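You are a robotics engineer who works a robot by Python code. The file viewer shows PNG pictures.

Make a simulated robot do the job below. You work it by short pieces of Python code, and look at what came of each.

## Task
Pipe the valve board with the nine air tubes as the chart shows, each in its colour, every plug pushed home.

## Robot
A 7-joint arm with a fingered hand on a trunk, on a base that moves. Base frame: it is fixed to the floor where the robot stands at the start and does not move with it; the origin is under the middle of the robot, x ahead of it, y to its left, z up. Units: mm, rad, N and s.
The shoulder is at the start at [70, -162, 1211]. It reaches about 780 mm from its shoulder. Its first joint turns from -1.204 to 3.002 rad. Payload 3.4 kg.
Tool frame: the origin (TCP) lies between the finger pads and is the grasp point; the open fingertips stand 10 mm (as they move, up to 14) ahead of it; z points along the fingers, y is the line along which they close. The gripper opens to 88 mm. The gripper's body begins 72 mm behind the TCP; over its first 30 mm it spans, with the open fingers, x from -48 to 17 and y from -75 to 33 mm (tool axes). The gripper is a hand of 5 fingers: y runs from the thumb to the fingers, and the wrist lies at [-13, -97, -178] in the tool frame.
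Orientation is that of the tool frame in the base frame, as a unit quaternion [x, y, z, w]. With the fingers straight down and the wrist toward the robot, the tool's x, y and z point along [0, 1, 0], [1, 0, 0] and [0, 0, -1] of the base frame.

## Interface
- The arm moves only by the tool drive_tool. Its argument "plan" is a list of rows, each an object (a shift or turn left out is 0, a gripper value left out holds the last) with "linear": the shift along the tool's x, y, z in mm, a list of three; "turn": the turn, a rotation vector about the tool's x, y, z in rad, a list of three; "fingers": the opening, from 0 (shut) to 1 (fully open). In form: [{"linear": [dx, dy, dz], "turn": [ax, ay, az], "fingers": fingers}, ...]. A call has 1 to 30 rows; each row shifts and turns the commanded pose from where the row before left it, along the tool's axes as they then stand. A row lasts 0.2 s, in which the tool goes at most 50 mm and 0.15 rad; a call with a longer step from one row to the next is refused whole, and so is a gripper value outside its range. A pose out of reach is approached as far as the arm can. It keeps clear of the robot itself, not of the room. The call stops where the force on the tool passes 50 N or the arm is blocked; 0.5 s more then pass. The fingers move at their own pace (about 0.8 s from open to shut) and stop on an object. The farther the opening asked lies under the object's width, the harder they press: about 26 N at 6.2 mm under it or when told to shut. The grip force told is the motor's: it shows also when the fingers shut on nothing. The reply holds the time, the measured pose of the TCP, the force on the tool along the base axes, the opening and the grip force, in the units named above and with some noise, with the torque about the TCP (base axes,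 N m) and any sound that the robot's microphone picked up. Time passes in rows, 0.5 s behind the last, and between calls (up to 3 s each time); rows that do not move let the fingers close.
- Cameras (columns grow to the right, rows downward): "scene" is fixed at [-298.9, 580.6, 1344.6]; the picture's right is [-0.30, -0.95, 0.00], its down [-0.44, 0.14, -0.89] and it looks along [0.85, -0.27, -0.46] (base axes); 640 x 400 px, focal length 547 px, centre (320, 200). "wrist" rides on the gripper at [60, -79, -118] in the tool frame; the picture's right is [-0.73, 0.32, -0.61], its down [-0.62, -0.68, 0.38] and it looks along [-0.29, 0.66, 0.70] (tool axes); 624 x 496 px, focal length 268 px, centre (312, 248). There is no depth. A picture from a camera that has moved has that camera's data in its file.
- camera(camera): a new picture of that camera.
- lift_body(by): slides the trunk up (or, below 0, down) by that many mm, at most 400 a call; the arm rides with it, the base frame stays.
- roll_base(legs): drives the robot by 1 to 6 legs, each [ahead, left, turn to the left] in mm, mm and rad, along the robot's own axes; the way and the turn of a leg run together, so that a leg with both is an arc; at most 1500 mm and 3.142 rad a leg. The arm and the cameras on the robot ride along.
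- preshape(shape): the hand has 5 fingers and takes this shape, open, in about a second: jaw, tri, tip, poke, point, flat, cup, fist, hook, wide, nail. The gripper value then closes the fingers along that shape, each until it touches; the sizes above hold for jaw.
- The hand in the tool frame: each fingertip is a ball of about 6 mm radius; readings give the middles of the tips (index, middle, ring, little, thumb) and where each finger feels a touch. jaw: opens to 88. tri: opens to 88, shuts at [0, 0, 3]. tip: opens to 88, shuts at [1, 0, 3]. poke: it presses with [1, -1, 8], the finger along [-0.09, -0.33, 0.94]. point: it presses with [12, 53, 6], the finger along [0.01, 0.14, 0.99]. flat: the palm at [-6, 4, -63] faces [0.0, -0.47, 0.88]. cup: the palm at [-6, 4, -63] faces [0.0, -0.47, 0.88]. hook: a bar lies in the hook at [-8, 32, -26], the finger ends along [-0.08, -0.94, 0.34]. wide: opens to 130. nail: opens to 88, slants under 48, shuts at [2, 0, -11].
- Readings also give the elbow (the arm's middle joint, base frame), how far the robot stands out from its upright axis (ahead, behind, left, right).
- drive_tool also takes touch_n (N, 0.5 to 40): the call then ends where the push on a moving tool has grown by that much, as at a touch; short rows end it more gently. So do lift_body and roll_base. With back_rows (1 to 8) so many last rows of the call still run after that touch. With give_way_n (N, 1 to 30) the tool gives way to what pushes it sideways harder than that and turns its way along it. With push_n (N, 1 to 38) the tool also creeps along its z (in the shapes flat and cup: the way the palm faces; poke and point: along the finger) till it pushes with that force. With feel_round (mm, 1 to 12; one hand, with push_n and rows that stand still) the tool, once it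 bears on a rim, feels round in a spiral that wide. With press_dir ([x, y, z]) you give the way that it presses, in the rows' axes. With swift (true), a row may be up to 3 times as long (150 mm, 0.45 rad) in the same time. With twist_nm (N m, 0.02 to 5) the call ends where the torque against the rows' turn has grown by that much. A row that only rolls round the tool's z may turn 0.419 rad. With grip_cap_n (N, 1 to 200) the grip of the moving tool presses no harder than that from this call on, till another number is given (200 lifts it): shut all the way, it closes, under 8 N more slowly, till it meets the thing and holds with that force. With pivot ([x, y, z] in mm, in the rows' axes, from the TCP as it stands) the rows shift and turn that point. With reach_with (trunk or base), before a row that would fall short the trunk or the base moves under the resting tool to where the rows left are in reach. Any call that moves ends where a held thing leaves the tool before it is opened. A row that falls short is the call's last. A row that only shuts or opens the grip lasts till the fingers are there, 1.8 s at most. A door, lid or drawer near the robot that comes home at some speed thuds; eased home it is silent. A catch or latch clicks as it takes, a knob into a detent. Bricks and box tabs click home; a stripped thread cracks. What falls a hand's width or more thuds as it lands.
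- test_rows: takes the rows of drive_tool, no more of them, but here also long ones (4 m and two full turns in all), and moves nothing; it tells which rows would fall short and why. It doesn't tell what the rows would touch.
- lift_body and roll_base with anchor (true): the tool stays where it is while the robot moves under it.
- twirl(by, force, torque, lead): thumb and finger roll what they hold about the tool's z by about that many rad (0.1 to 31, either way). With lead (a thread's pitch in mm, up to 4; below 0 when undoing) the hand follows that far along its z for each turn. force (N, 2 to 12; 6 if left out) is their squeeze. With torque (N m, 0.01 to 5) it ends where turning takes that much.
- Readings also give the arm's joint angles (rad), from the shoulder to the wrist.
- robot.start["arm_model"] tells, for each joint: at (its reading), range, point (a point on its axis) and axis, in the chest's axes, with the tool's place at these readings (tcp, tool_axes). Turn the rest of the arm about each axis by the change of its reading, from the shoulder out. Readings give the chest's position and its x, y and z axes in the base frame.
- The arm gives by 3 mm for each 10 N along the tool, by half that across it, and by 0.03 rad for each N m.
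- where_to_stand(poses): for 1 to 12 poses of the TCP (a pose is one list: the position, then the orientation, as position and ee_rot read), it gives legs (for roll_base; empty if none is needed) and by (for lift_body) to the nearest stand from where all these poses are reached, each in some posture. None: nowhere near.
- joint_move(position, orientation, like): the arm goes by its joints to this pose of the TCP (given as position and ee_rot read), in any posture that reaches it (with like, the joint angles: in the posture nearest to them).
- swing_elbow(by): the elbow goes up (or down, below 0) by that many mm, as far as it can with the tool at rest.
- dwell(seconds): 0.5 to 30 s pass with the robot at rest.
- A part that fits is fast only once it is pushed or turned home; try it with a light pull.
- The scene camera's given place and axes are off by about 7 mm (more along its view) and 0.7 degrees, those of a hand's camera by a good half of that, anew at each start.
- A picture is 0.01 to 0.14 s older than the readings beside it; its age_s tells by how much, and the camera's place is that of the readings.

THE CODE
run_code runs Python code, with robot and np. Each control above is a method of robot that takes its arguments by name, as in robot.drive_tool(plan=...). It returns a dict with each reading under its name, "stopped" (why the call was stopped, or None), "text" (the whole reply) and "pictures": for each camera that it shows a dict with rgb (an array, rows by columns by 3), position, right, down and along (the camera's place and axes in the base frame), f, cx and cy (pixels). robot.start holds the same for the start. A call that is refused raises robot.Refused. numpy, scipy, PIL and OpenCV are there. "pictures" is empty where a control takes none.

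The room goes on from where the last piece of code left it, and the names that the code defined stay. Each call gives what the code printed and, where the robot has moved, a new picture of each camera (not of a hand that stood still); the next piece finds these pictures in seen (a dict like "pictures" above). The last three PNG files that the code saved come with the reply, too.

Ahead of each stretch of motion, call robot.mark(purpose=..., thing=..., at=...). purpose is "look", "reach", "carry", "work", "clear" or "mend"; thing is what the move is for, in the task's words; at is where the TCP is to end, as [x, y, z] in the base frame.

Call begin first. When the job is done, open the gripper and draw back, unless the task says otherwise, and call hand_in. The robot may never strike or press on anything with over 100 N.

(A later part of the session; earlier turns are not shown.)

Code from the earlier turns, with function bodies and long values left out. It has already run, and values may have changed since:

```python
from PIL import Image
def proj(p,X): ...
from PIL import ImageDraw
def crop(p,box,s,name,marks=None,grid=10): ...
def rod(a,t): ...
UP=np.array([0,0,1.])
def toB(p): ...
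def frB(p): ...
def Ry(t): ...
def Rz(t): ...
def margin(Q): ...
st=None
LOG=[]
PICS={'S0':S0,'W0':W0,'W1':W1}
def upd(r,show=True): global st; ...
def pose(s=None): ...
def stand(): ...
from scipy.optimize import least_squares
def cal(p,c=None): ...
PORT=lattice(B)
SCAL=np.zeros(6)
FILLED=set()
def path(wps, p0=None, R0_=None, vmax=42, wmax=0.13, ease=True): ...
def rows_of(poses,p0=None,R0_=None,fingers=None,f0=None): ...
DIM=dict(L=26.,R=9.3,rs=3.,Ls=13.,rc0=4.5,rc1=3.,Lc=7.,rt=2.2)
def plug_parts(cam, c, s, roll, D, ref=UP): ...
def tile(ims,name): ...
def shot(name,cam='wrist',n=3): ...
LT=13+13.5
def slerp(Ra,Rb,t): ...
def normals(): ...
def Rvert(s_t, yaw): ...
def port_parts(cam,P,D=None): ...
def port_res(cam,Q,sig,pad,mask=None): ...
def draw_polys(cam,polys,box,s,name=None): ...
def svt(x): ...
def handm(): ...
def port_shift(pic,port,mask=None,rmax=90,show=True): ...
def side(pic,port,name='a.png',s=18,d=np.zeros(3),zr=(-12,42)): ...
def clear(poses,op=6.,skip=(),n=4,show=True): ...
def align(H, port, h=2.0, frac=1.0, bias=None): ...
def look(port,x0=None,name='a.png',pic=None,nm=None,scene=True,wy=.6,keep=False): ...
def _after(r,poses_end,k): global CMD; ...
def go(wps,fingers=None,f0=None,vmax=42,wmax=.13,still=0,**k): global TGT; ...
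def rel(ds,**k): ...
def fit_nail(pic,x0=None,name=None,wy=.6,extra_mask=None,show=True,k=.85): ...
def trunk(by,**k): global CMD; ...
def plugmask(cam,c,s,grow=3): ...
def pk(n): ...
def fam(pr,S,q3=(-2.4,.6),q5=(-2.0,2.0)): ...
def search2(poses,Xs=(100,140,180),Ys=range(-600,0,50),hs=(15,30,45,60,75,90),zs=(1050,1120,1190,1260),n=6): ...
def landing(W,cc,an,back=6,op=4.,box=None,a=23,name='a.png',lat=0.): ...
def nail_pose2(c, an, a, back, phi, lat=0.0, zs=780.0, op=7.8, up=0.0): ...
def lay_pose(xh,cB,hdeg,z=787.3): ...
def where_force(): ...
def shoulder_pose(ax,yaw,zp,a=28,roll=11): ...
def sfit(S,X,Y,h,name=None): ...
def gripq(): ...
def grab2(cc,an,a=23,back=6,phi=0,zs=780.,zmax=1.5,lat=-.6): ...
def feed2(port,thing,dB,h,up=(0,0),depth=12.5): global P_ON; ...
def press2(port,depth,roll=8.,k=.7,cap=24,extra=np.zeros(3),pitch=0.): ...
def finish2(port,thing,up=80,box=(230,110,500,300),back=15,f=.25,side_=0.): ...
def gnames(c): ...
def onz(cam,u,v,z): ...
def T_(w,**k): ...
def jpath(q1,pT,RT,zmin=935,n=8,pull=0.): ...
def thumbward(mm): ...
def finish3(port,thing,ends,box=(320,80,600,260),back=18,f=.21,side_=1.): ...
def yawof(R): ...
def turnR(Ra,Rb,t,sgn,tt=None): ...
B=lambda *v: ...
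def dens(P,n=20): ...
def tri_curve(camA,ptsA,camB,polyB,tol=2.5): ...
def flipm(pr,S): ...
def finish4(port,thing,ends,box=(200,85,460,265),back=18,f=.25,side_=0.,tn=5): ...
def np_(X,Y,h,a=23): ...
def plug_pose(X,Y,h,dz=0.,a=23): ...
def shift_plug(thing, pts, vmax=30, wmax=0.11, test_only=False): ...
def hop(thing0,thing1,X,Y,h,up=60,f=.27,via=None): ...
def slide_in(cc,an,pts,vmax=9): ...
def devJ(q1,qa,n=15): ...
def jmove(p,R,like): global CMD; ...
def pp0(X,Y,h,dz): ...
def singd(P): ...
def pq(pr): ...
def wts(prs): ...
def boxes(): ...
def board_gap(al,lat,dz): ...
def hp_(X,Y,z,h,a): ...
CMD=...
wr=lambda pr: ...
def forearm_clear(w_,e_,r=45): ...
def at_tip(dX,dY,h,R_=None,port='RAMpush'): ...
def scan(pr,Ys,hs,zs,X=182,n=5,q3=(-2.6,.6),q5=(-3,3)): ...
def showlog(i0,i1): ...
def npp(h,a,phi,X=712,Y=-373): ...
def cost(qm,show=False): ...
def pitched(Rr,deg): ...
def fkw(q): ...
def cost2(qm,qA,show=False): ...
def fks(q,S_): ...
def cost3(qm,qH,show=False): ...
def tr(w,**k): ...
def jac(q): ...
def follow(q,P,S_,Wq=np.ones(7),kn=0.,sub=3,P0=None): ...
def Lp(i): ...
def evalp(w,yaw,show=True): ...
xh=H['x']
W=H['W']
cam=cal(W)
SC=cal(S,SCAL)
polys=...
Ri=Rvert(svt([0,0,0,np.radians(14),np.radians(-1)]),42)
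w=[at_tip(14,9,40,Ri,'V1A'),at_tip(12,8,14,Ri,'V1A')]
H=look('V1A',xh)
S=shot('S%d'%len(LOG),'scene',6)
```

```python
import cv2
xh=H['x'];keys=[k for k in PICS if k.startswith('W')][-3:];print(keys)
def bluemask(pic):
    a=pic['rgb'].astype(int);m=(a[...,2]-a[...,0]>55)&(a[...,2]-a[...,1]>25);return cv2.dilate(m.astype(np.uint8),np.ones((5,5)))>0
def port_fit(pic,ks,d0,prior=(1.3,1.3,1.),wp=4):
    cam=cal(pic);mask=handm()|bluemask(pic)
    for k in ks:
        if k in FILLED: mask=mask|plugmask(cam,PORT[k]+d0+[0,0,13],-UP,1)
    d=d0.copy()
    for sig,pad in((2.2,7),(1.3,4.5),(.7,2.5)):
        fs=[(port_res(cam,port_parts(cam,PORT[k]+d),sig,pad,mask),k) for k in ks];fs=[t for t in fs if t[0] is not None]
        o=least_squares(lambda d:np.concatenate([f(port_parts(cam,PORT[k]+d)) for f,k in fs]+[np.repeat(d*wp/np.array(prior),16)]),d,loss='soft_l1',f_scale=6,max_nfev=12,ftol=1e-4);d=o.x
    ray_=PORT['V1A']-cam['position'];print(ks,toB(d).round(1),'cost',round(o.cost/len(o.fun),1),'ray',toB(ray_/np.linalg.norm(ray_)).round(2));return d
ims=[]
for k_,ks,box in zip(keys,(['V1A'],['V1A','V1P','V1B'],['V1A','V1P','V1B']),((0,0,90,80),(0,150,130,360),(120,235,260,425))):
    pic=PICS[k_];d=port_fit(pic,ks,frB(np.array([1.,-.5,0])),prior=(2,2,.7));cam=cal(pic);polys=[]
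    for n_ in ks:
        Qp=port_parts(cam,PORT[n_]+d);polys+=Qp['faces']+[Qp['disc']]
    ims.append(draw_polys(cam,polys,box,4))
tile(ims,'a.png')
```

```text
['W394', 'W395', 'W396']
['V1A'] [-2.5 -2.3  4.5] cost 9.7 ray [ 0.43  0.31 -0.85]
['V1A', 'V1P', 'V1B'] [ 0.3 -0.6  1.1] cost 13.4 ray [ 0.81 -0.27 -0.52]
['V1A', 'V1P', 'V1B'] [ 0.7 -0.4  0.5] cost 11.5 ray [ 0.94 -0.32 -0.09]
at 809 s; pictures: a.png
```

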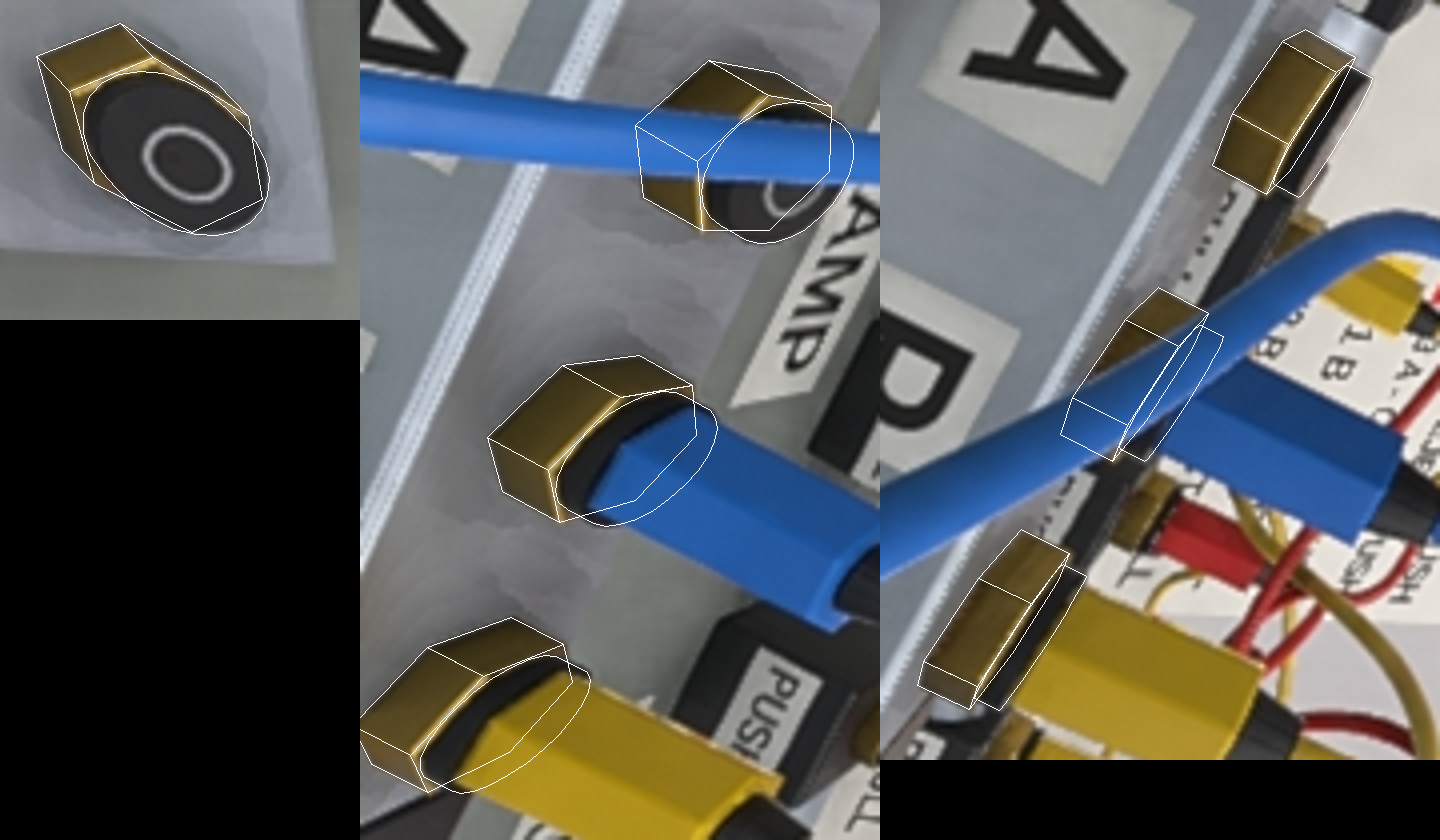

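```python
dP=frB(np.array([.6,-.5,.5]));H['P']=PORT['V1A']+dP
pn,Rn=align(H,'V1A',2.,.28);clear([(pn,Rn),(pn-[0,0,12],Rn)],op=0,skip=('V1A',));print(round(90-np.degrees(np.arccos(-Rn[2,2])),1))
p,R=pose();c,Rc=CMD;off=(c-p)*.5
go([(p*.25+pn*.75+[0,0,2]+off,slerp(R,Rn,.75)),(pn+off,Rn)],fingers=0,touch_n=5.);normals()
def look2(port,x0,keep=False):
    W=shot('W%d'%len(LOG));x=x0 if keep else fit_nail(W,x0,wy=.6);p,R=pose(W['reply']);cam=cal(W);c=p+R@x[:3];s=R@svt(x)
    hm=handm;mk=plugmask(cam,c,s,2)|bluemask(W);d=port_shift(W,port,mk);P=PORT[port]+d;tip=c+s*LT
    print('tip-port (bench)',toB(tip-P).round(1),'axis',toB(s).round(2),'tilt',np.degrees(np.arccos(-s[2])).round(1))
    Pp=plug_parts(cam,c,s,x[5],DIM,ref=R[:,1]);Qp=port_parts(cam,P);uv=proj(cam,np.array([P,c]));m=uv.mean(0);e=55
    box=(int(m[0]-e),int(m[1]-e*.75),int(m[0]+e),int(m[1]+e*.75))
    tile([draw_polys(cam,Pp['faces']+[Pp['stem']]+Qp['faces']+[Qp['disc'],np.array([P+[0,0,.1],P+[.2,0,0],P+[0,.2,0],P+[0,0,8]])],box,7),side(W,port,None,12)],'a.png')
    return dict(x=x,c=c,s=s,tip=tip,P=P,p=p,R=R,W=W,d=d)
H=look2('V1A',xh)
```

```text
clearance [(4.6, 'board', 'cam', 1), (9.5, 'V1P', 'tIP', 1), (15.5, 'V1Pboot', 'ttip', 0), (16.6, 'table', 'cam', 1)]
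10.8
t 810.5 stop None p [531.7 392.5 873.4] F [0.6, 0.7, 0.3] open 8.2 grip 5.1 q [-0.06  0.54 -0.34  1.4  -1.14 -0.98  0.5 ] marg 0.43
  err [0.3 0.2 1.4] [2. 3. 3.] elbow [ 271.   92. 1039.] 
   index centre [ 3.2  9.2 -9.9] z 872.4 touch-centre (tool) [-1.3 -2.5 -1. ] elev 28.0
   thumb centre [  2.6 -13.5 -11. ] z 872.7 touch-centre (tool) [-0.4  5.6  0.2] elev 5.0
held c [ 8.1 -0.5 -9.9] a 0.6 side -3.1 roll 10.0 ahead 5.1 off [-1.6 -0.5] cost [np.float64(20.1), np.float64(20.2), np.float64(20.4)] tips [[34.5, -1.9, -9.6], [34.6, -2.0, -9.7], [34.6, -2.1, -9.8]]
   ray correction -0.4
port shift [ 1.2 -0.3  0.9] ['V1A', 'V1P', 'V1B'] cost 21.0
tip-port (bench) [-1.6  0.1  2.9] axis [-0.14  0.11 -0.98] tilt 10.5
at 811 s; pictures: scene, wrist, a.png
```

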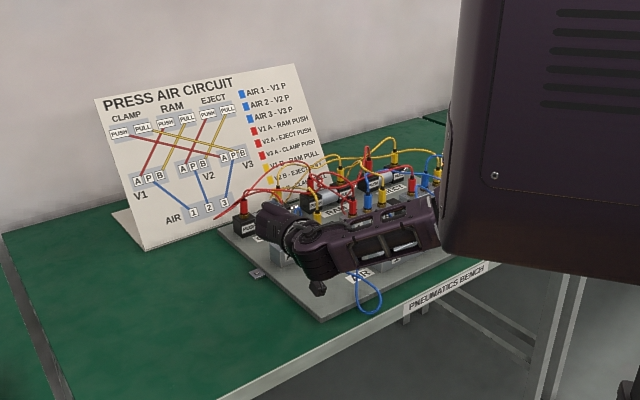

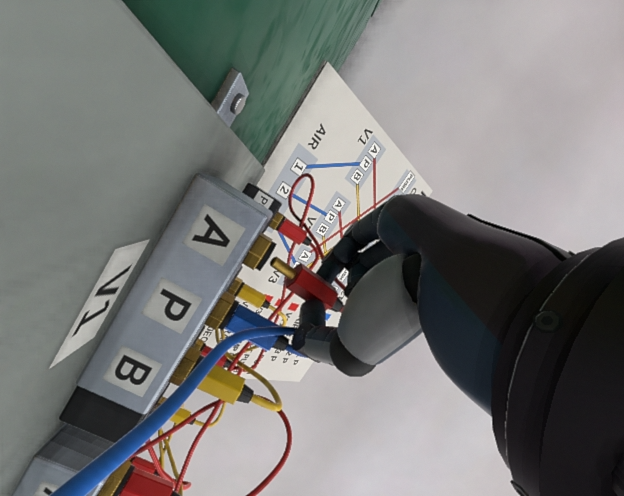

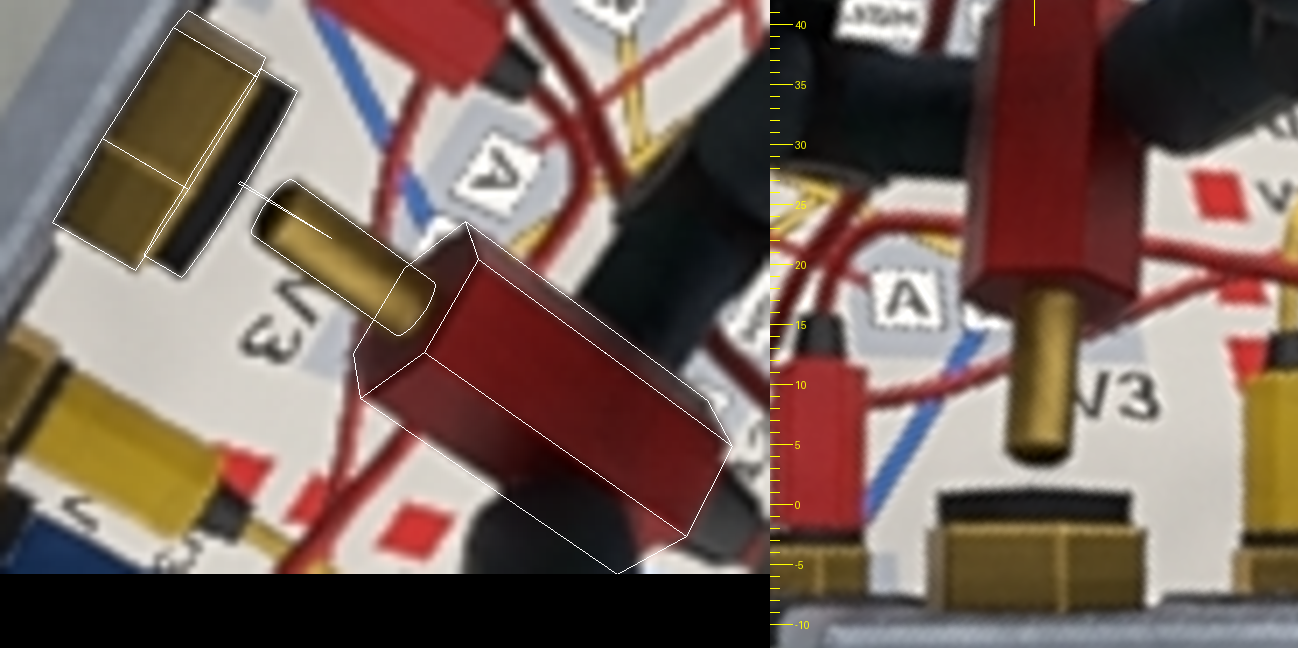

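```python
xh=H['x'];robot.mark(purpose='work',thing='last red tube plug into V1 A',at=(pose()[0]-[0,0,19]).tolist())
d=frB(np.array([1.4,-.2,0.]));u=frB(np.array([-.14,.11,0.]))
rel([d+[0,0,-1.6],d+u*2+[0,0,-4.0],d+u*4+[0,0,-6.2]],touch_n=3.5,fingers=0);normals()
H=look2('V1A',xh)
```

```text
t 811.7 stop None p [533.1 393.2 866.1] F [0.4, -0.5, 3.3] open 8.2 grip 9.0 q [-0.04  0.53 -0.35  1.35 -1.16 -0.97  0.53] marg 0.44
  moved [ 1.4  0.7 -7.3] asked [ 0.7  0.5 -6.2]  [3.2, 9.2, -9.9] [0.8, -13.0, -11.8] 
   index centre [ 3.2  9.2 -9.9] z 865.1 touch-centre (tool) [-1.  -2.9 -1.5] elev 21.0
   thumb centre [  0.8 -13.  -11.8] z 867.3 touch-centre (tool) [0.  4.9 0.2] elev 1.0
held c [ 6.7  0.3 -9.1] a 1.6 side -3.7 roll 9.0 ahead 4.6 off [-2.2 -1.6] cost [np.float64(19.3), np.float64(19.3), np.float64(19.3)] tips [[33.1, -1.4, -8.4], [33.1, -1.4, -8.4], [33.1, -1.4, -8.4]]
   ray correction -1.6
port shift [ 0.7 -0.5 -0.1] ['V1A', 'V1P', 'V1B'] cost 25.2
tip-port (bench) [ 0.6  0.1 -2.5] axis [-0.14  0.09 -0.99] tilt 9.8
at 812 s; pictures: scene, wrist, a.png
```

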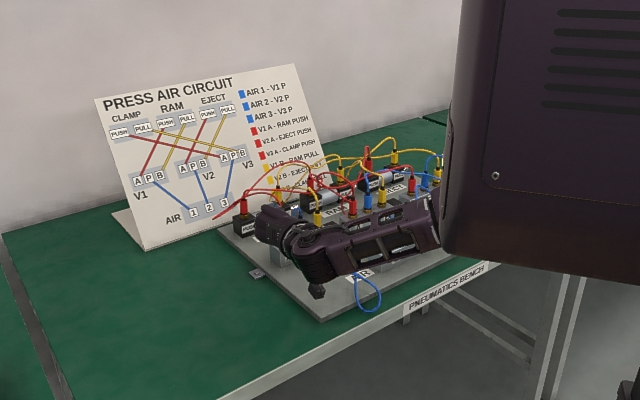

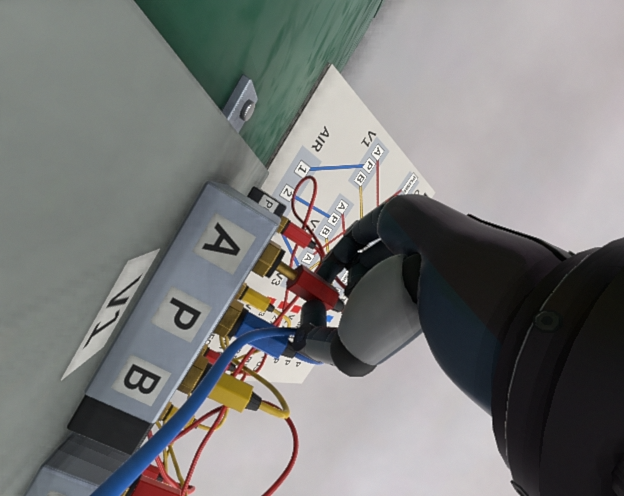

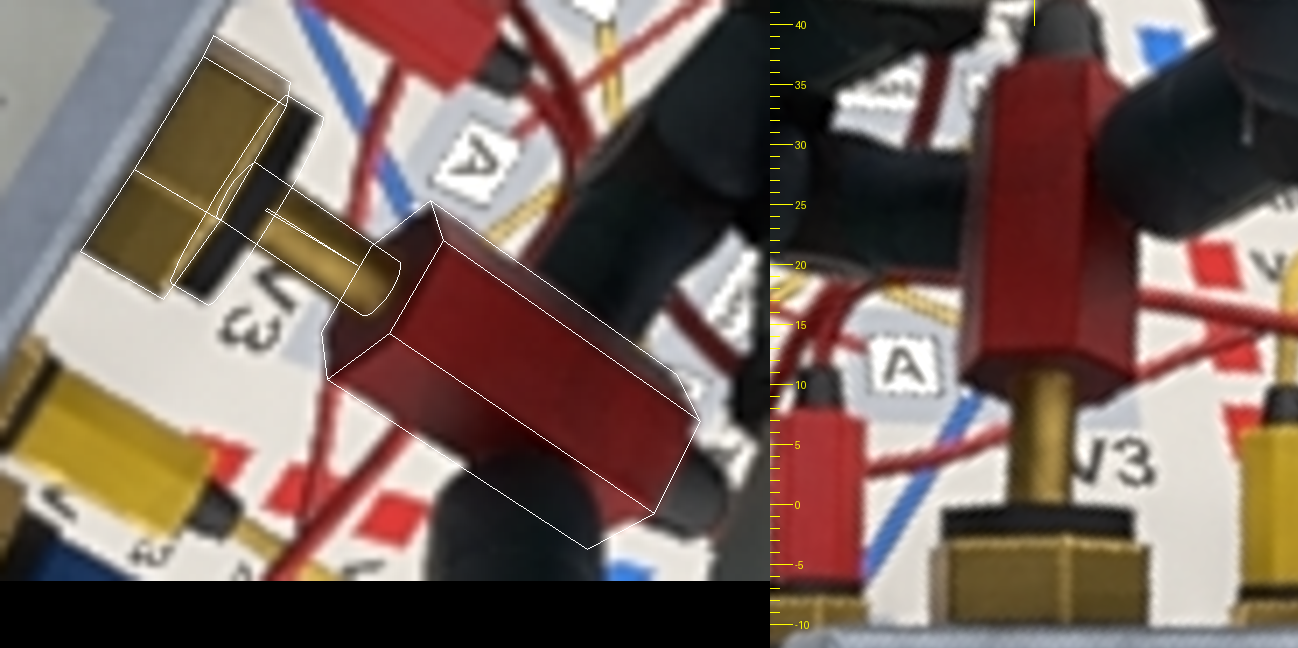

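```python
xh=H['x'];c,Rc=CMD;t=np.array(st['fingertips']);m=(t[0]+t[4])/2
kx=np.cross(Rc[:,1],UP);kx/=np.linalg.norm(kx);yv=np.cross(UP,kx);sp=1 if (rod(yv,.1)@Rc)[2,2]<Rc[2,2] else -1
u=frB(np.array([-4.5,2.8,0.]));P=[]
for f_,z_,pt in((.45,.8,1.2),(.9,2.5,2.4),(1,5,3.4),(1,8.5,4.)):
    Rn=rod(yv,sp*np.radians(pt))@Rc;P.append((c+Rc@m-Rn@m+u*f_+[0,0,-z_],Rn))
clear(P,op=0,skip=('V1A',));P_ON=pose()[0]+u
r=upd(robot.drive_tool(plan=rows_of(P,c,Rc,fingers=0),touch_n=6.));_after(r,P[-1],{'touch_n':6.});normals()
H=look2('V1A',xh)
```

```text
clearance [(11.0, 'board', 'cam', 3), (11.1, 'V1P', 'tIP', 0), (16.7, 'V1Pboot', 'ttip', 0), (23.0, 'table', 'cam', 3)]
t 812.9 stop None p [527.3 395.1 858.5] F [2.9, 1.3, 8.4] open 7.7 grip 12.4 q [-0.06  0.52 -0.33  1.38 -1.11 -0.95  0.52] marg 0.46
   index centre [ 3.2  9.2 -9.9] z 858.2 touch-centre (tool) [-0.4 -3.5 -1.4] elev 10.0
   thumb centre [  0.6 -12.1 -12.4] z 860.7 touch-centre (tool) [-1.3  4.4  1.1] elev 14.0
held c [ 5.3  1.  -8.4] a 15.3 side -3.5 roll 10.0 ahead 3.9 off [-2.4 -1.8] cost [np.float64(18.7), np.float64(18.7), np.float64(18.8)] tips [[30.8, -0.6, -1.4], [30.8, -0.6, -1.4], [30.8, -0.6, -1.4]]
   ray correction -1.7
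port shift [ 0.2  0.  -0.8] ['V1A', 'V1P', 'V1B'] cost 22.5
tip-port (bench) [ 0.6  0.1 -7.9] axis [-0.02 -0.03 -1.  ] tilt 1.9
at 813 s; pictures: scene, wrist, a.png
```

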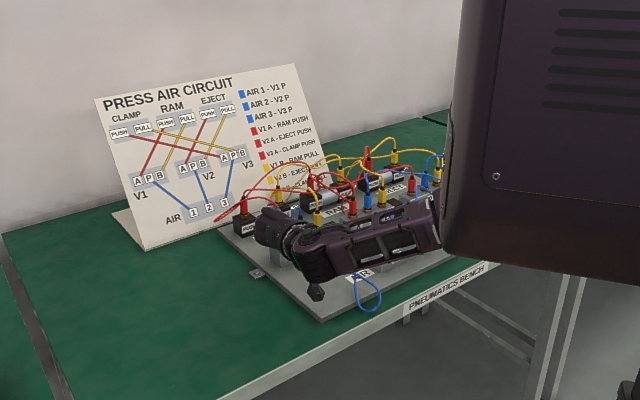

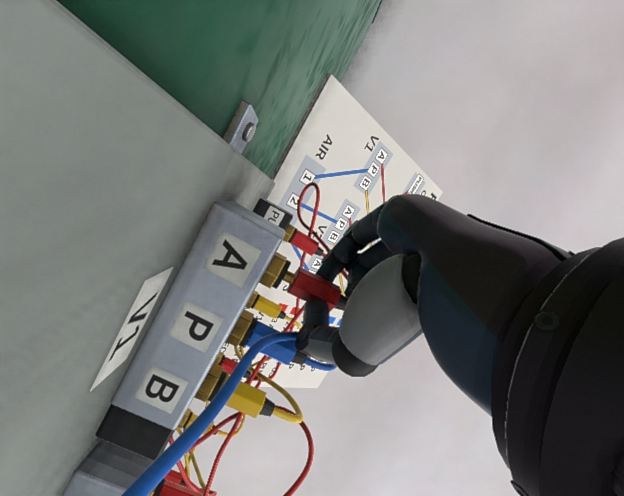

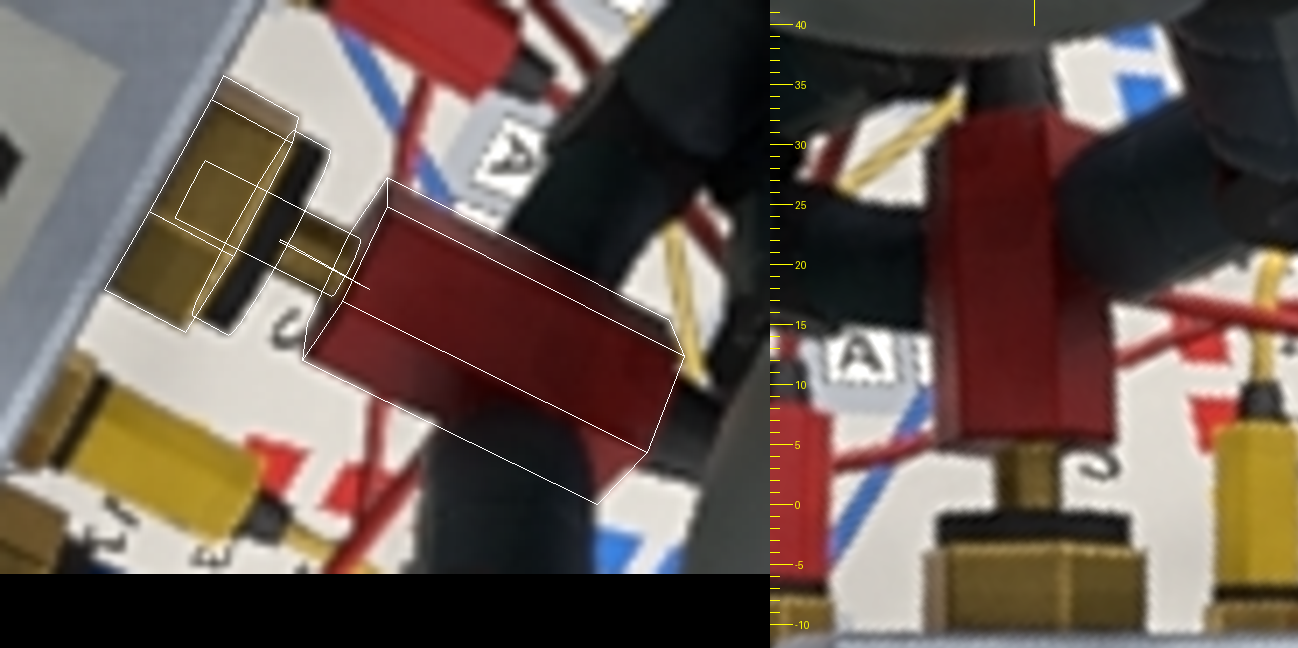

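```python
press2('V1A',11.3,roll=7,k=0,extra=thumbward(2.2)+frB(np.array([.9,-.3,0])),cap=200,pitch=5)
```

```text
clearance [(5.1, 'board', 'cam', 0), (11.8, 'V1P', 'ttip', 0), (15.1, 'V1', 'ttip', 0)]
t 813.9 stop None p [528.1 392.9 850.4] F [0.3, 0.1, 15.9] open 6.5 grip 26.3 q [-0.07  0.52 -0.31  1.35 -1.17 -0.9   0.73] marg 0.52
  heard snap
   index centre [ 3.2  9.2 -9.9] z 852.1 touch-centre (tool) [-1.2 -2.7 -1.4] elev 21.0
   thumb centre [ -2.4  -8.7 -12.5] z 855.5 touch-centre (tool) [ 0.4  2.7 -0.3] elev 3.0
at 814 s; pictures: scene, wrist, a.png
```

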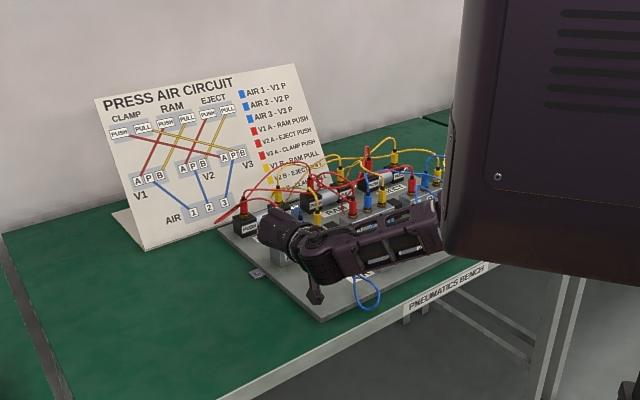

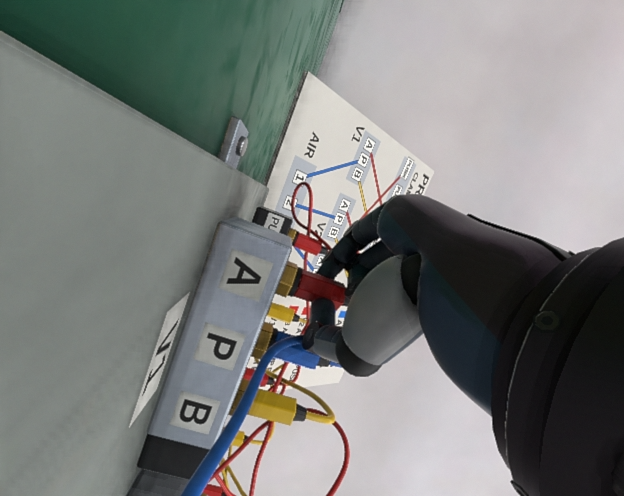

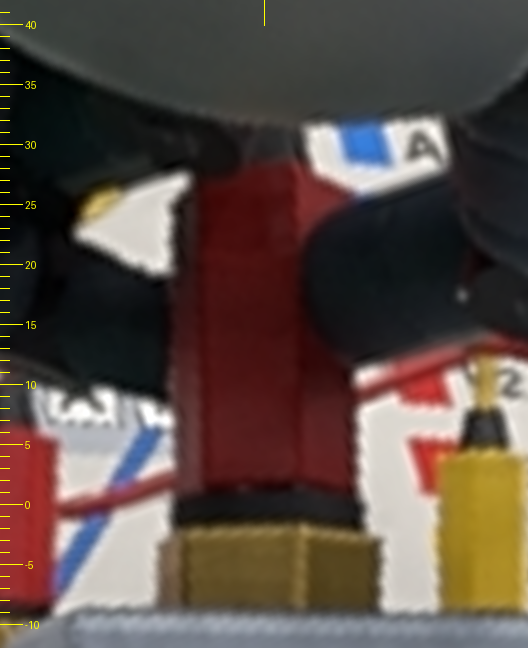

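```python
p,R=pose();ends=[(-3,6,22),(-6,16,50),(-6,26,80),(-4,34,108)]
Qs=follow(np.array(st['joint angles']),[(p+frB(np.array(e,float)+[-12,13,20]),R) for e in ends],stand(),P0=(p,R));print(Qs.round(2),margin(Qs).min(1).round(2))
W,S=finish4('V1A','red tube plug in V1 A',ends,box=(200,100,460,320),back=17,f=.25,side_=0.,tn=4)
```

```text
[[-0.13  0.54 -0.28  1.59 -1.04 -0.97  0.52]
 [-0.14  0.55 -0.27  1.71 -0.96 -1.03  0.4 ]
 [-0.13  0.57 -0.26  1.82 -0.89 -1.08  0.29]
 [-0.1   0.58 -0.25  1.91 -0.82 -1.14  0.19]] [0.44 0.39 0.33 0.27]
t 815.0 stop None p [526.9 392.9 851.8] F [0.2, 1.6, -0.3] open 6.2 grip 11.8 q [-0.08  0.52 -0.31  1.38 -1.14 -0.9   0.7 ] marg 0.51
  moved [-1.2  0.   1.4] asked [0.1 0.  8.9]  [3.2, 9.2, -9.9] [-0.5, -9.5, -11.6] 
t 815.8 stop None p [529.3 392.4 853.7] F [0.1, 1.0, -1.6] open 6.9 grip 12.2 q [-0.09  0.53 -0.31  1.38 -1.14 -0.9   0.69] marg 0.51
  moved [ 2.4 -0.5  1.9] asked [0.  0.  1.4]  [3.2, 9.2, -9.9] [0.3, -11.2, -11.8] 
t 817.9 stop None p [511.8 400.3 874.4] F [0.2, 0.6, -0.5] open 22.3 grip 0.1 q [-0.12  0.54 -0.31  1.52 -1.07 -0.97  0.59] marg 0.44
  moved [-17.5   7.9  20.7] asked [-16.9   8.1  20. ]  [1.9, 17.4, -9.4] [1.4, -17.7, -10.9] 
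None None
t 822.8 stop None p [495.7 430.6 984.2] F [-0.1, 0.3, 0.4] open 22.3 grip 0.1 q [-0.11  0.58 -0.26  1.94 -0.81 -1.18  0.16] marg 0.24
  moved [-16.1  30.3 109.8] asked [-15.2  30.7 108. ]  [1.9, 17.4, -9.4] [1.4, -17.7, -10.9] 
None None
at 823 s; pictures: scene, wrist, a.png, b.png
```

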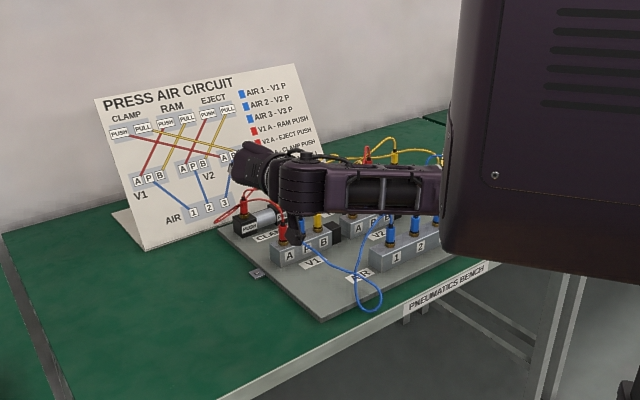

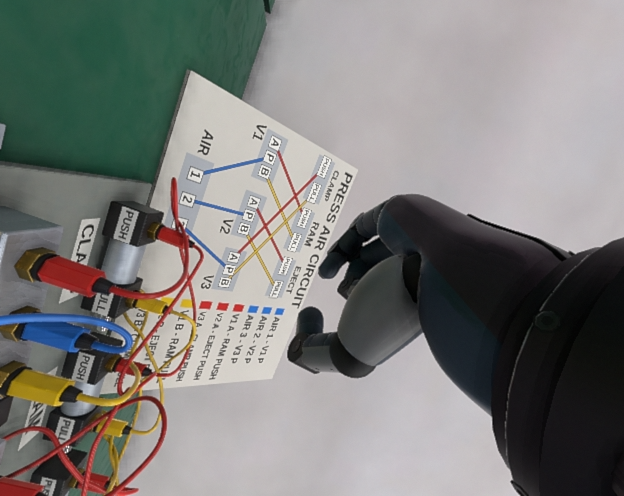

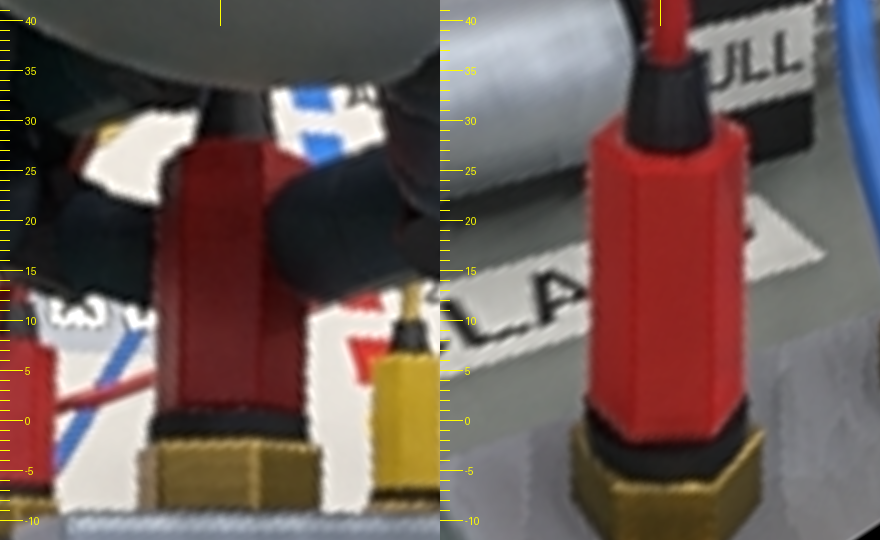

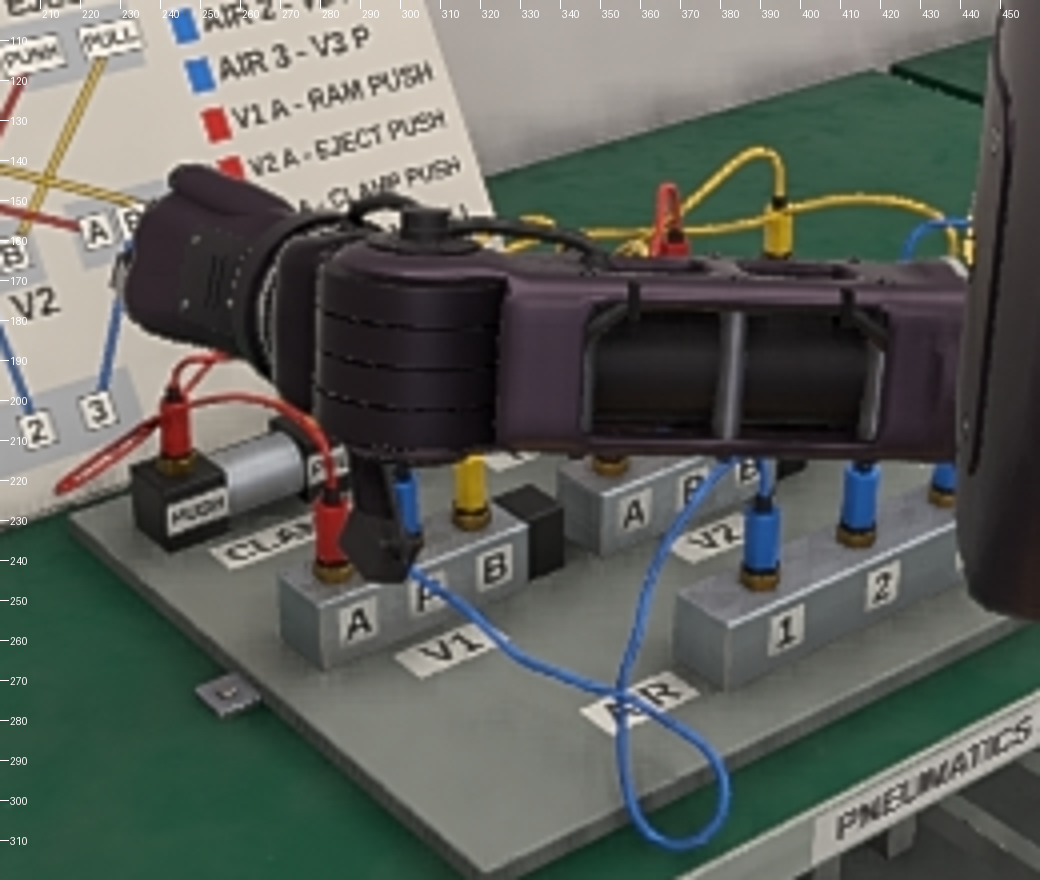

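```python
print(st['trunk travel left (down, up)'])
p,R=CMD;Rn=Rz(np.radians(14))@R;w=[(p+frB(np.array([-8,45,12.])),Rn)]
Qs=follow(np.array(st['joint angles']),path(w,p,R,vmax=15),stand(),P0=(p,R));print(Qs[-1].round(2),margin(Qs).min().round(2))
up_=min(138,st['trunk travel left (down, up)'][1]-4)
robot.mark(purpose='clear',thing='piped valve board',at=(w[0][0]+[0,0,up_]).tolist())
if T_(w,vmax=15):
    go(w,fingers=1.,vmax=15);trunk(up_)
S=shot('S%d'%len(LOG),'scene',10);W=shot('W%d'%len(LOG));crop(S,(205,130,520,320),4,'a.png')
```

```text
[-795.0, 145.0]
[-0.12  0.66 -0.31  2.01 -0.73 -1.02  0.14] 0.28
5 every row is in reach
t 824.2 stop None p [473.  469.1 995.7] F [-0.6, 1.1, 0.9] open 87.8 grip 0.1 q [-0.12  0.66 -0.32  2.03 -0.74 -1.04  0.13] marg 0.37
  err [-0.3 -1.6  0.8] [2. 2. 1.] elbow [ 282.   59. 1057.] 
t 826.4 stop None p [ 473.5  468.9 1132.9] F [-0.3, -0.5, 0.3] open 87.8 grip 0.0 q [-0.12  0.67 -0.32  2.03 -0.73 -1.04  0.13] marg 0.37
at 826 s; pictures: scene, wrist, a.png
```

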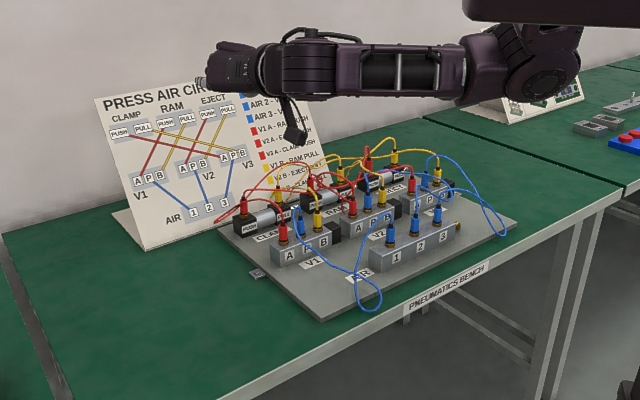

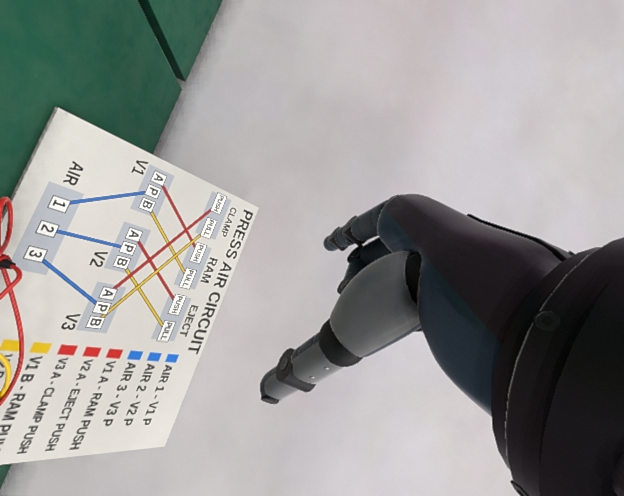

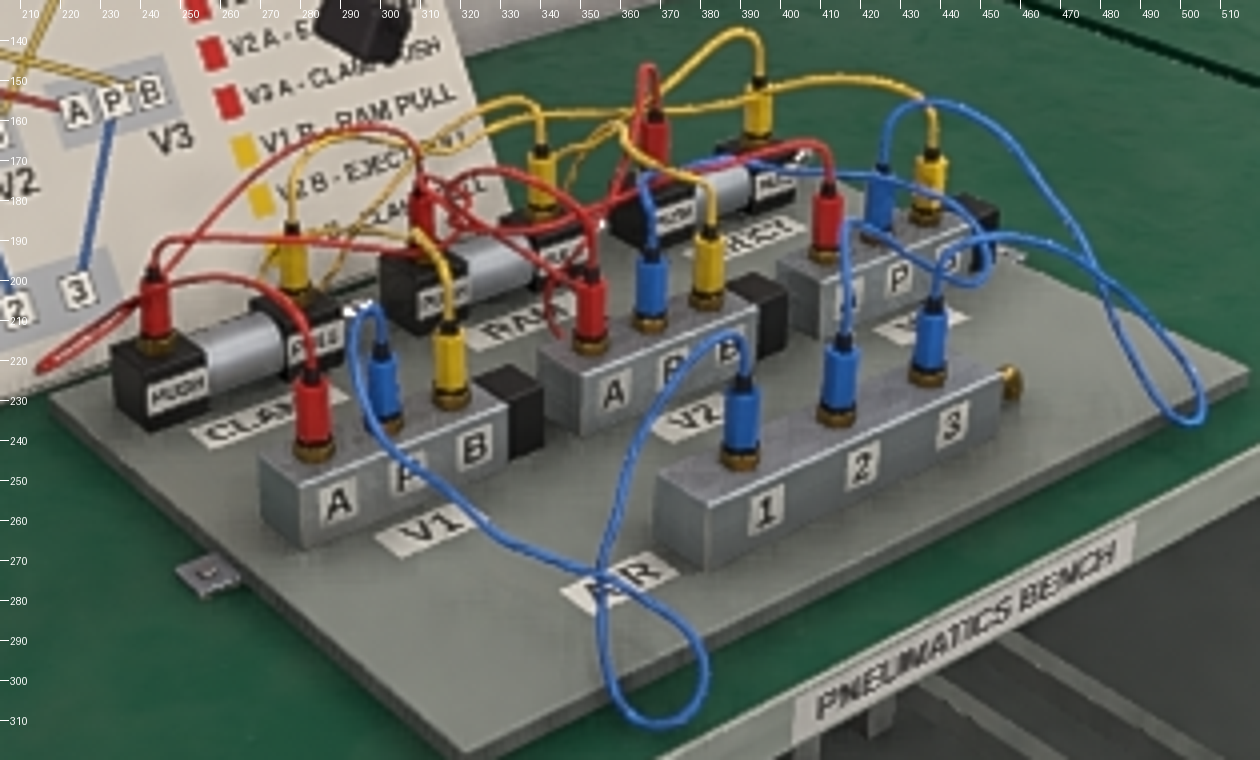

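```python
S=shot('Sfin','scene',16);SC=cal(S,SCAL);print(DIM,LT)
names=['CLpush','CLpull','RAMpush','RAMpull','EJpush','EJpull','V1A','V1P','V1B','V2A','V2P','V2B','V3A','V3P','V3B','AIR1','AIR2','AIR3']
im=Image.new('RGB',(9*154,2*378))
for i,n_ in enumerate(names):
    u,v=proj(SC,PORT[n_]+[0,0,12]);b=(int(u)-5,int(v)-14,int(u)+6,int(v)+13);t=Image.fromarray(S['rgb']).crop(b).resize((154,378),Image.BICUBIC);d=ImageDraw.Draw(t)
    for z_ in (0,26.5):
        ring=np.array([PORT[n_]+[7.7*np.cos(a_),7.7*np.sin(a_),z_] for a_ in np.linspace(0,2*np.pi,25)]);q=(proj(SC,ring)-b[:2])*14;d.line([tuple(x) for x in q],fill='white')
    d.text((3,3),n_,fill='magenta');im.paste(t,((i%9)*154,(i//9)*378))
im.save('a.png')
print([k for k in PICS if k.startswith('W')][-30:])
```

```text
{'L': 26.0, 'R': 8.0, 'rs': 2.5, 'Ls': 13.5, 'rc0': 4.5, 'rc1': 2.8, 'Lc': 7.0, 'rt': 2.2} 26.5
['W361', 'W363', 'W364', 'W367', 'W368', 'W370', 'W372', 'W373', 'W374', 'W375', 'W376', 'W377', 'W379', 'W381', 'W384', 'W386', 'W389', 'W390', 'W392', 'W393', 'W394', 'W395', 'W396', 'W397', 'W398', 'W399', 'W400', 'W402', 'W404', 'W406']
at 826 s; pictures: a.png
```

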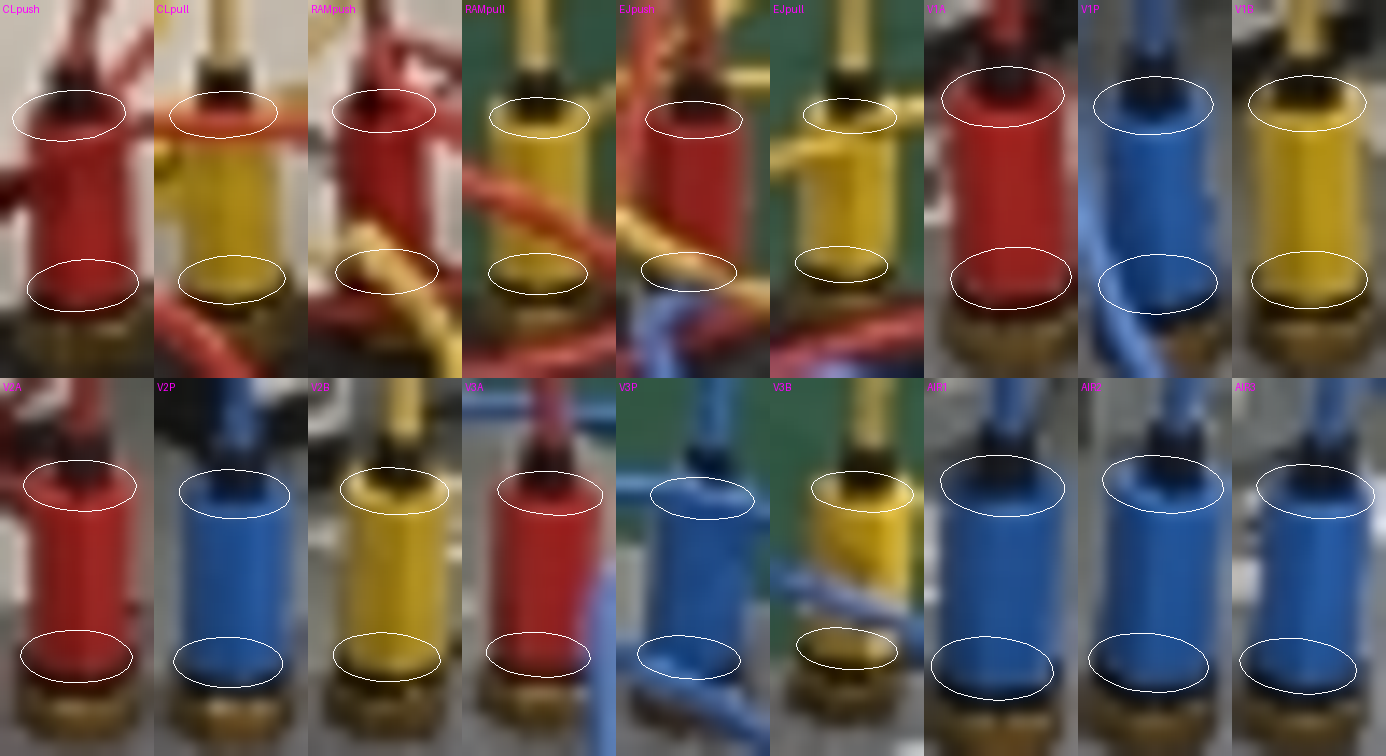

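```python
def inview(pic,n_):
    cam=cal(pic);u,v=proj(cam,PORT[n_]);dd=(PORT[n_]-cam['position'])
    return dd@cam['along']>30 and 8<u<616 and 8<v<488 and not handm()[int(v),int(u)],np.linalg.norm(dd)
ims=[]
for n_ in ('V3B','V3P','V3A','EJpush','EJpull'):
    c_=[(k,round(inview(PICS[k],n_)[1])) for k in [k for k in PICS if k.startswith('W')][-18:] if inview(PICS[k],n_)[0]];print(n_,c_)
for k,n_ in (('W386','V3B'),('W389','V3B'),('W386','V3P'),('W389','V3P')):
    if inview(PICS[k],n_)[0]:ims.append(side(PICS[k],n_,None,7))
tile(ims,'a.png')
sk=[k for k in PICS if k.startswith('S')][-16:];print(sk)
ims=[]
for k in (sk[0],sk[4],sk[7],sk[8],'Sfin'):
    t=Image.fromarray(PICS[k]['rgb']).crop((416,158,446,196)).resize((270,342),Image.BICUBIC);ImageDraw.Draw(t).text((3,3),k,fill='magenta');ims.append(t)
tile(ims,'b.png')
```

```text
V3B [('W392', 442)]
V3P [('W392', 439), ('W393', 439)]
V3A [('W392', 439), ('W393', 427)]
EJpush [('W392', 410), ('W393', 459), ('W395', 443), ('W396', 438), ('W397', 436), ('W398', 435), ('W399', 444), ('W404', 506)]
EJpull [('W392', 413)]
Traceback (most recent call last):
  File "code487", line 9, in <module>
    tile(ims,'a.png')
    ~~~~^^^^^^^^^^^^^
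  File "code21", line 62, in tile
    W=sum(i.width for i in ims);H=max(i.height for i in ims);o=Image.new('RGB',(W,H));x=0
                                  ~~~^^^^^^^^^^^^^^^^^^^^^^^
ValueError: max() iterable argument is empty
at 826 s; pictures: none, as the robot has not moved
```

```python
ims=[]
for k in ('W386','W389','W390'):
    cam=cal(PICS[k]);print(k,[proj(cam,PORT[n_]).round() for n_ in ('V3B','V3P','V3A')])
ims=[Image.fromarray(PICS[k]['rgb']).crop((494,150,624,280)).resize((650,650),Image.BICUBIC) for k in ('W386','W389')]
tile(ims,'a.png')
sk=[k for k in PICS if k.startswith('S')][-16:];print(sk)
ims=[]
for k in (sk[0],sk[4],sk[7],sk[8],'Sfin'):
    t=Image.fromarray(PICS[k]['rgb']).crop((416,158,446,196)).resize((270,342),Image.BICUBIC);ImageDraw.Draw(t).text((3,3),k,fill='magenta');ims.append(t)
tile(ims,'b.png')
```

```text
W386 [array([540., 223.]), array([576., 235.]), array([610., 245.])]
W389 [array([569., 198.]), array([607., 211.]), array([643., 223.])]
W390 [array([527., 224.]), array([563., 235.]), array([596., 245.])]
['S362', 'S370', 'S372', 'S373', 'S374', 'S376', 'S381', 'S391', 'S392', 'S393', 'S394', 'S395', 'S396', 'S404', 'S406', 'Sfin']
at 826 s; pictures: a.png, b.png
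```

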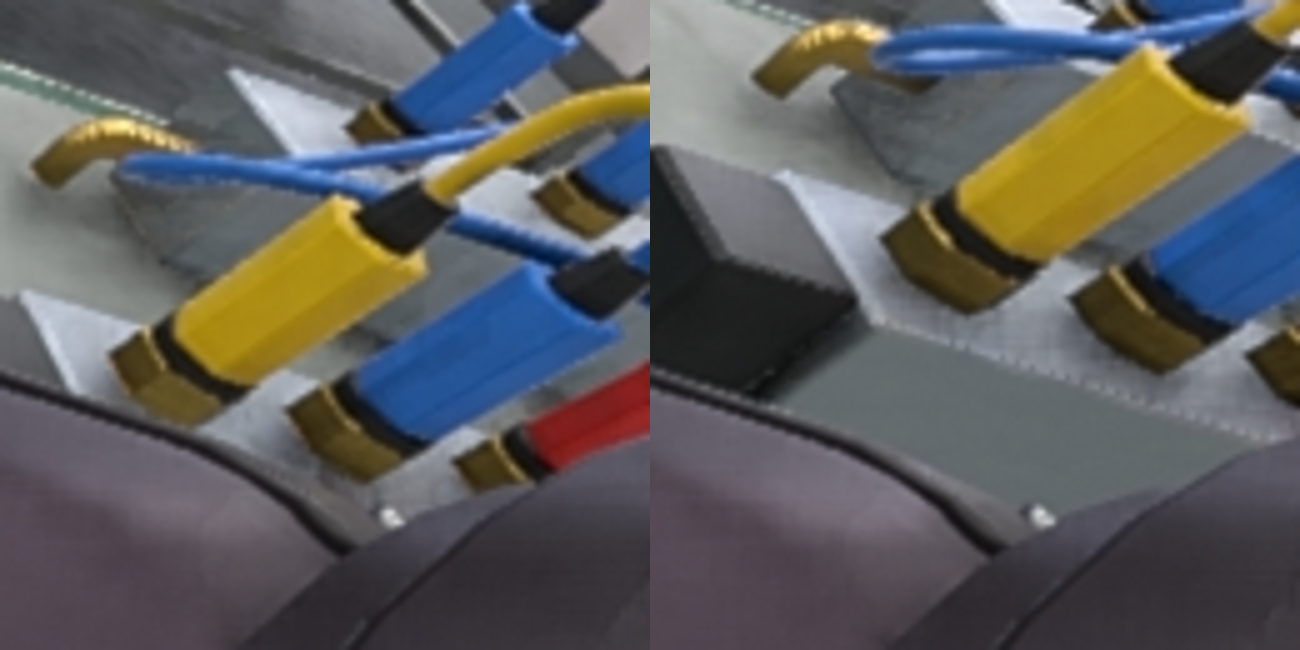

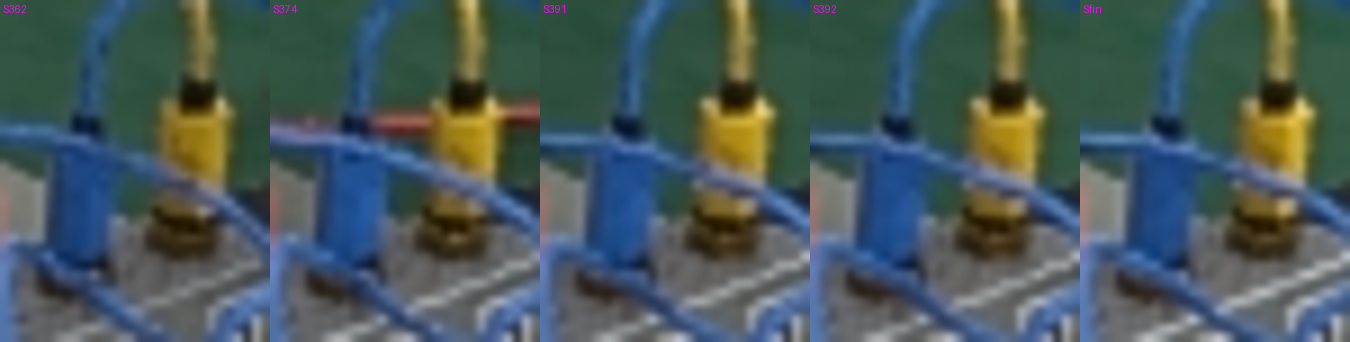

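Request:
hand_in()

```text
Handed in.
```

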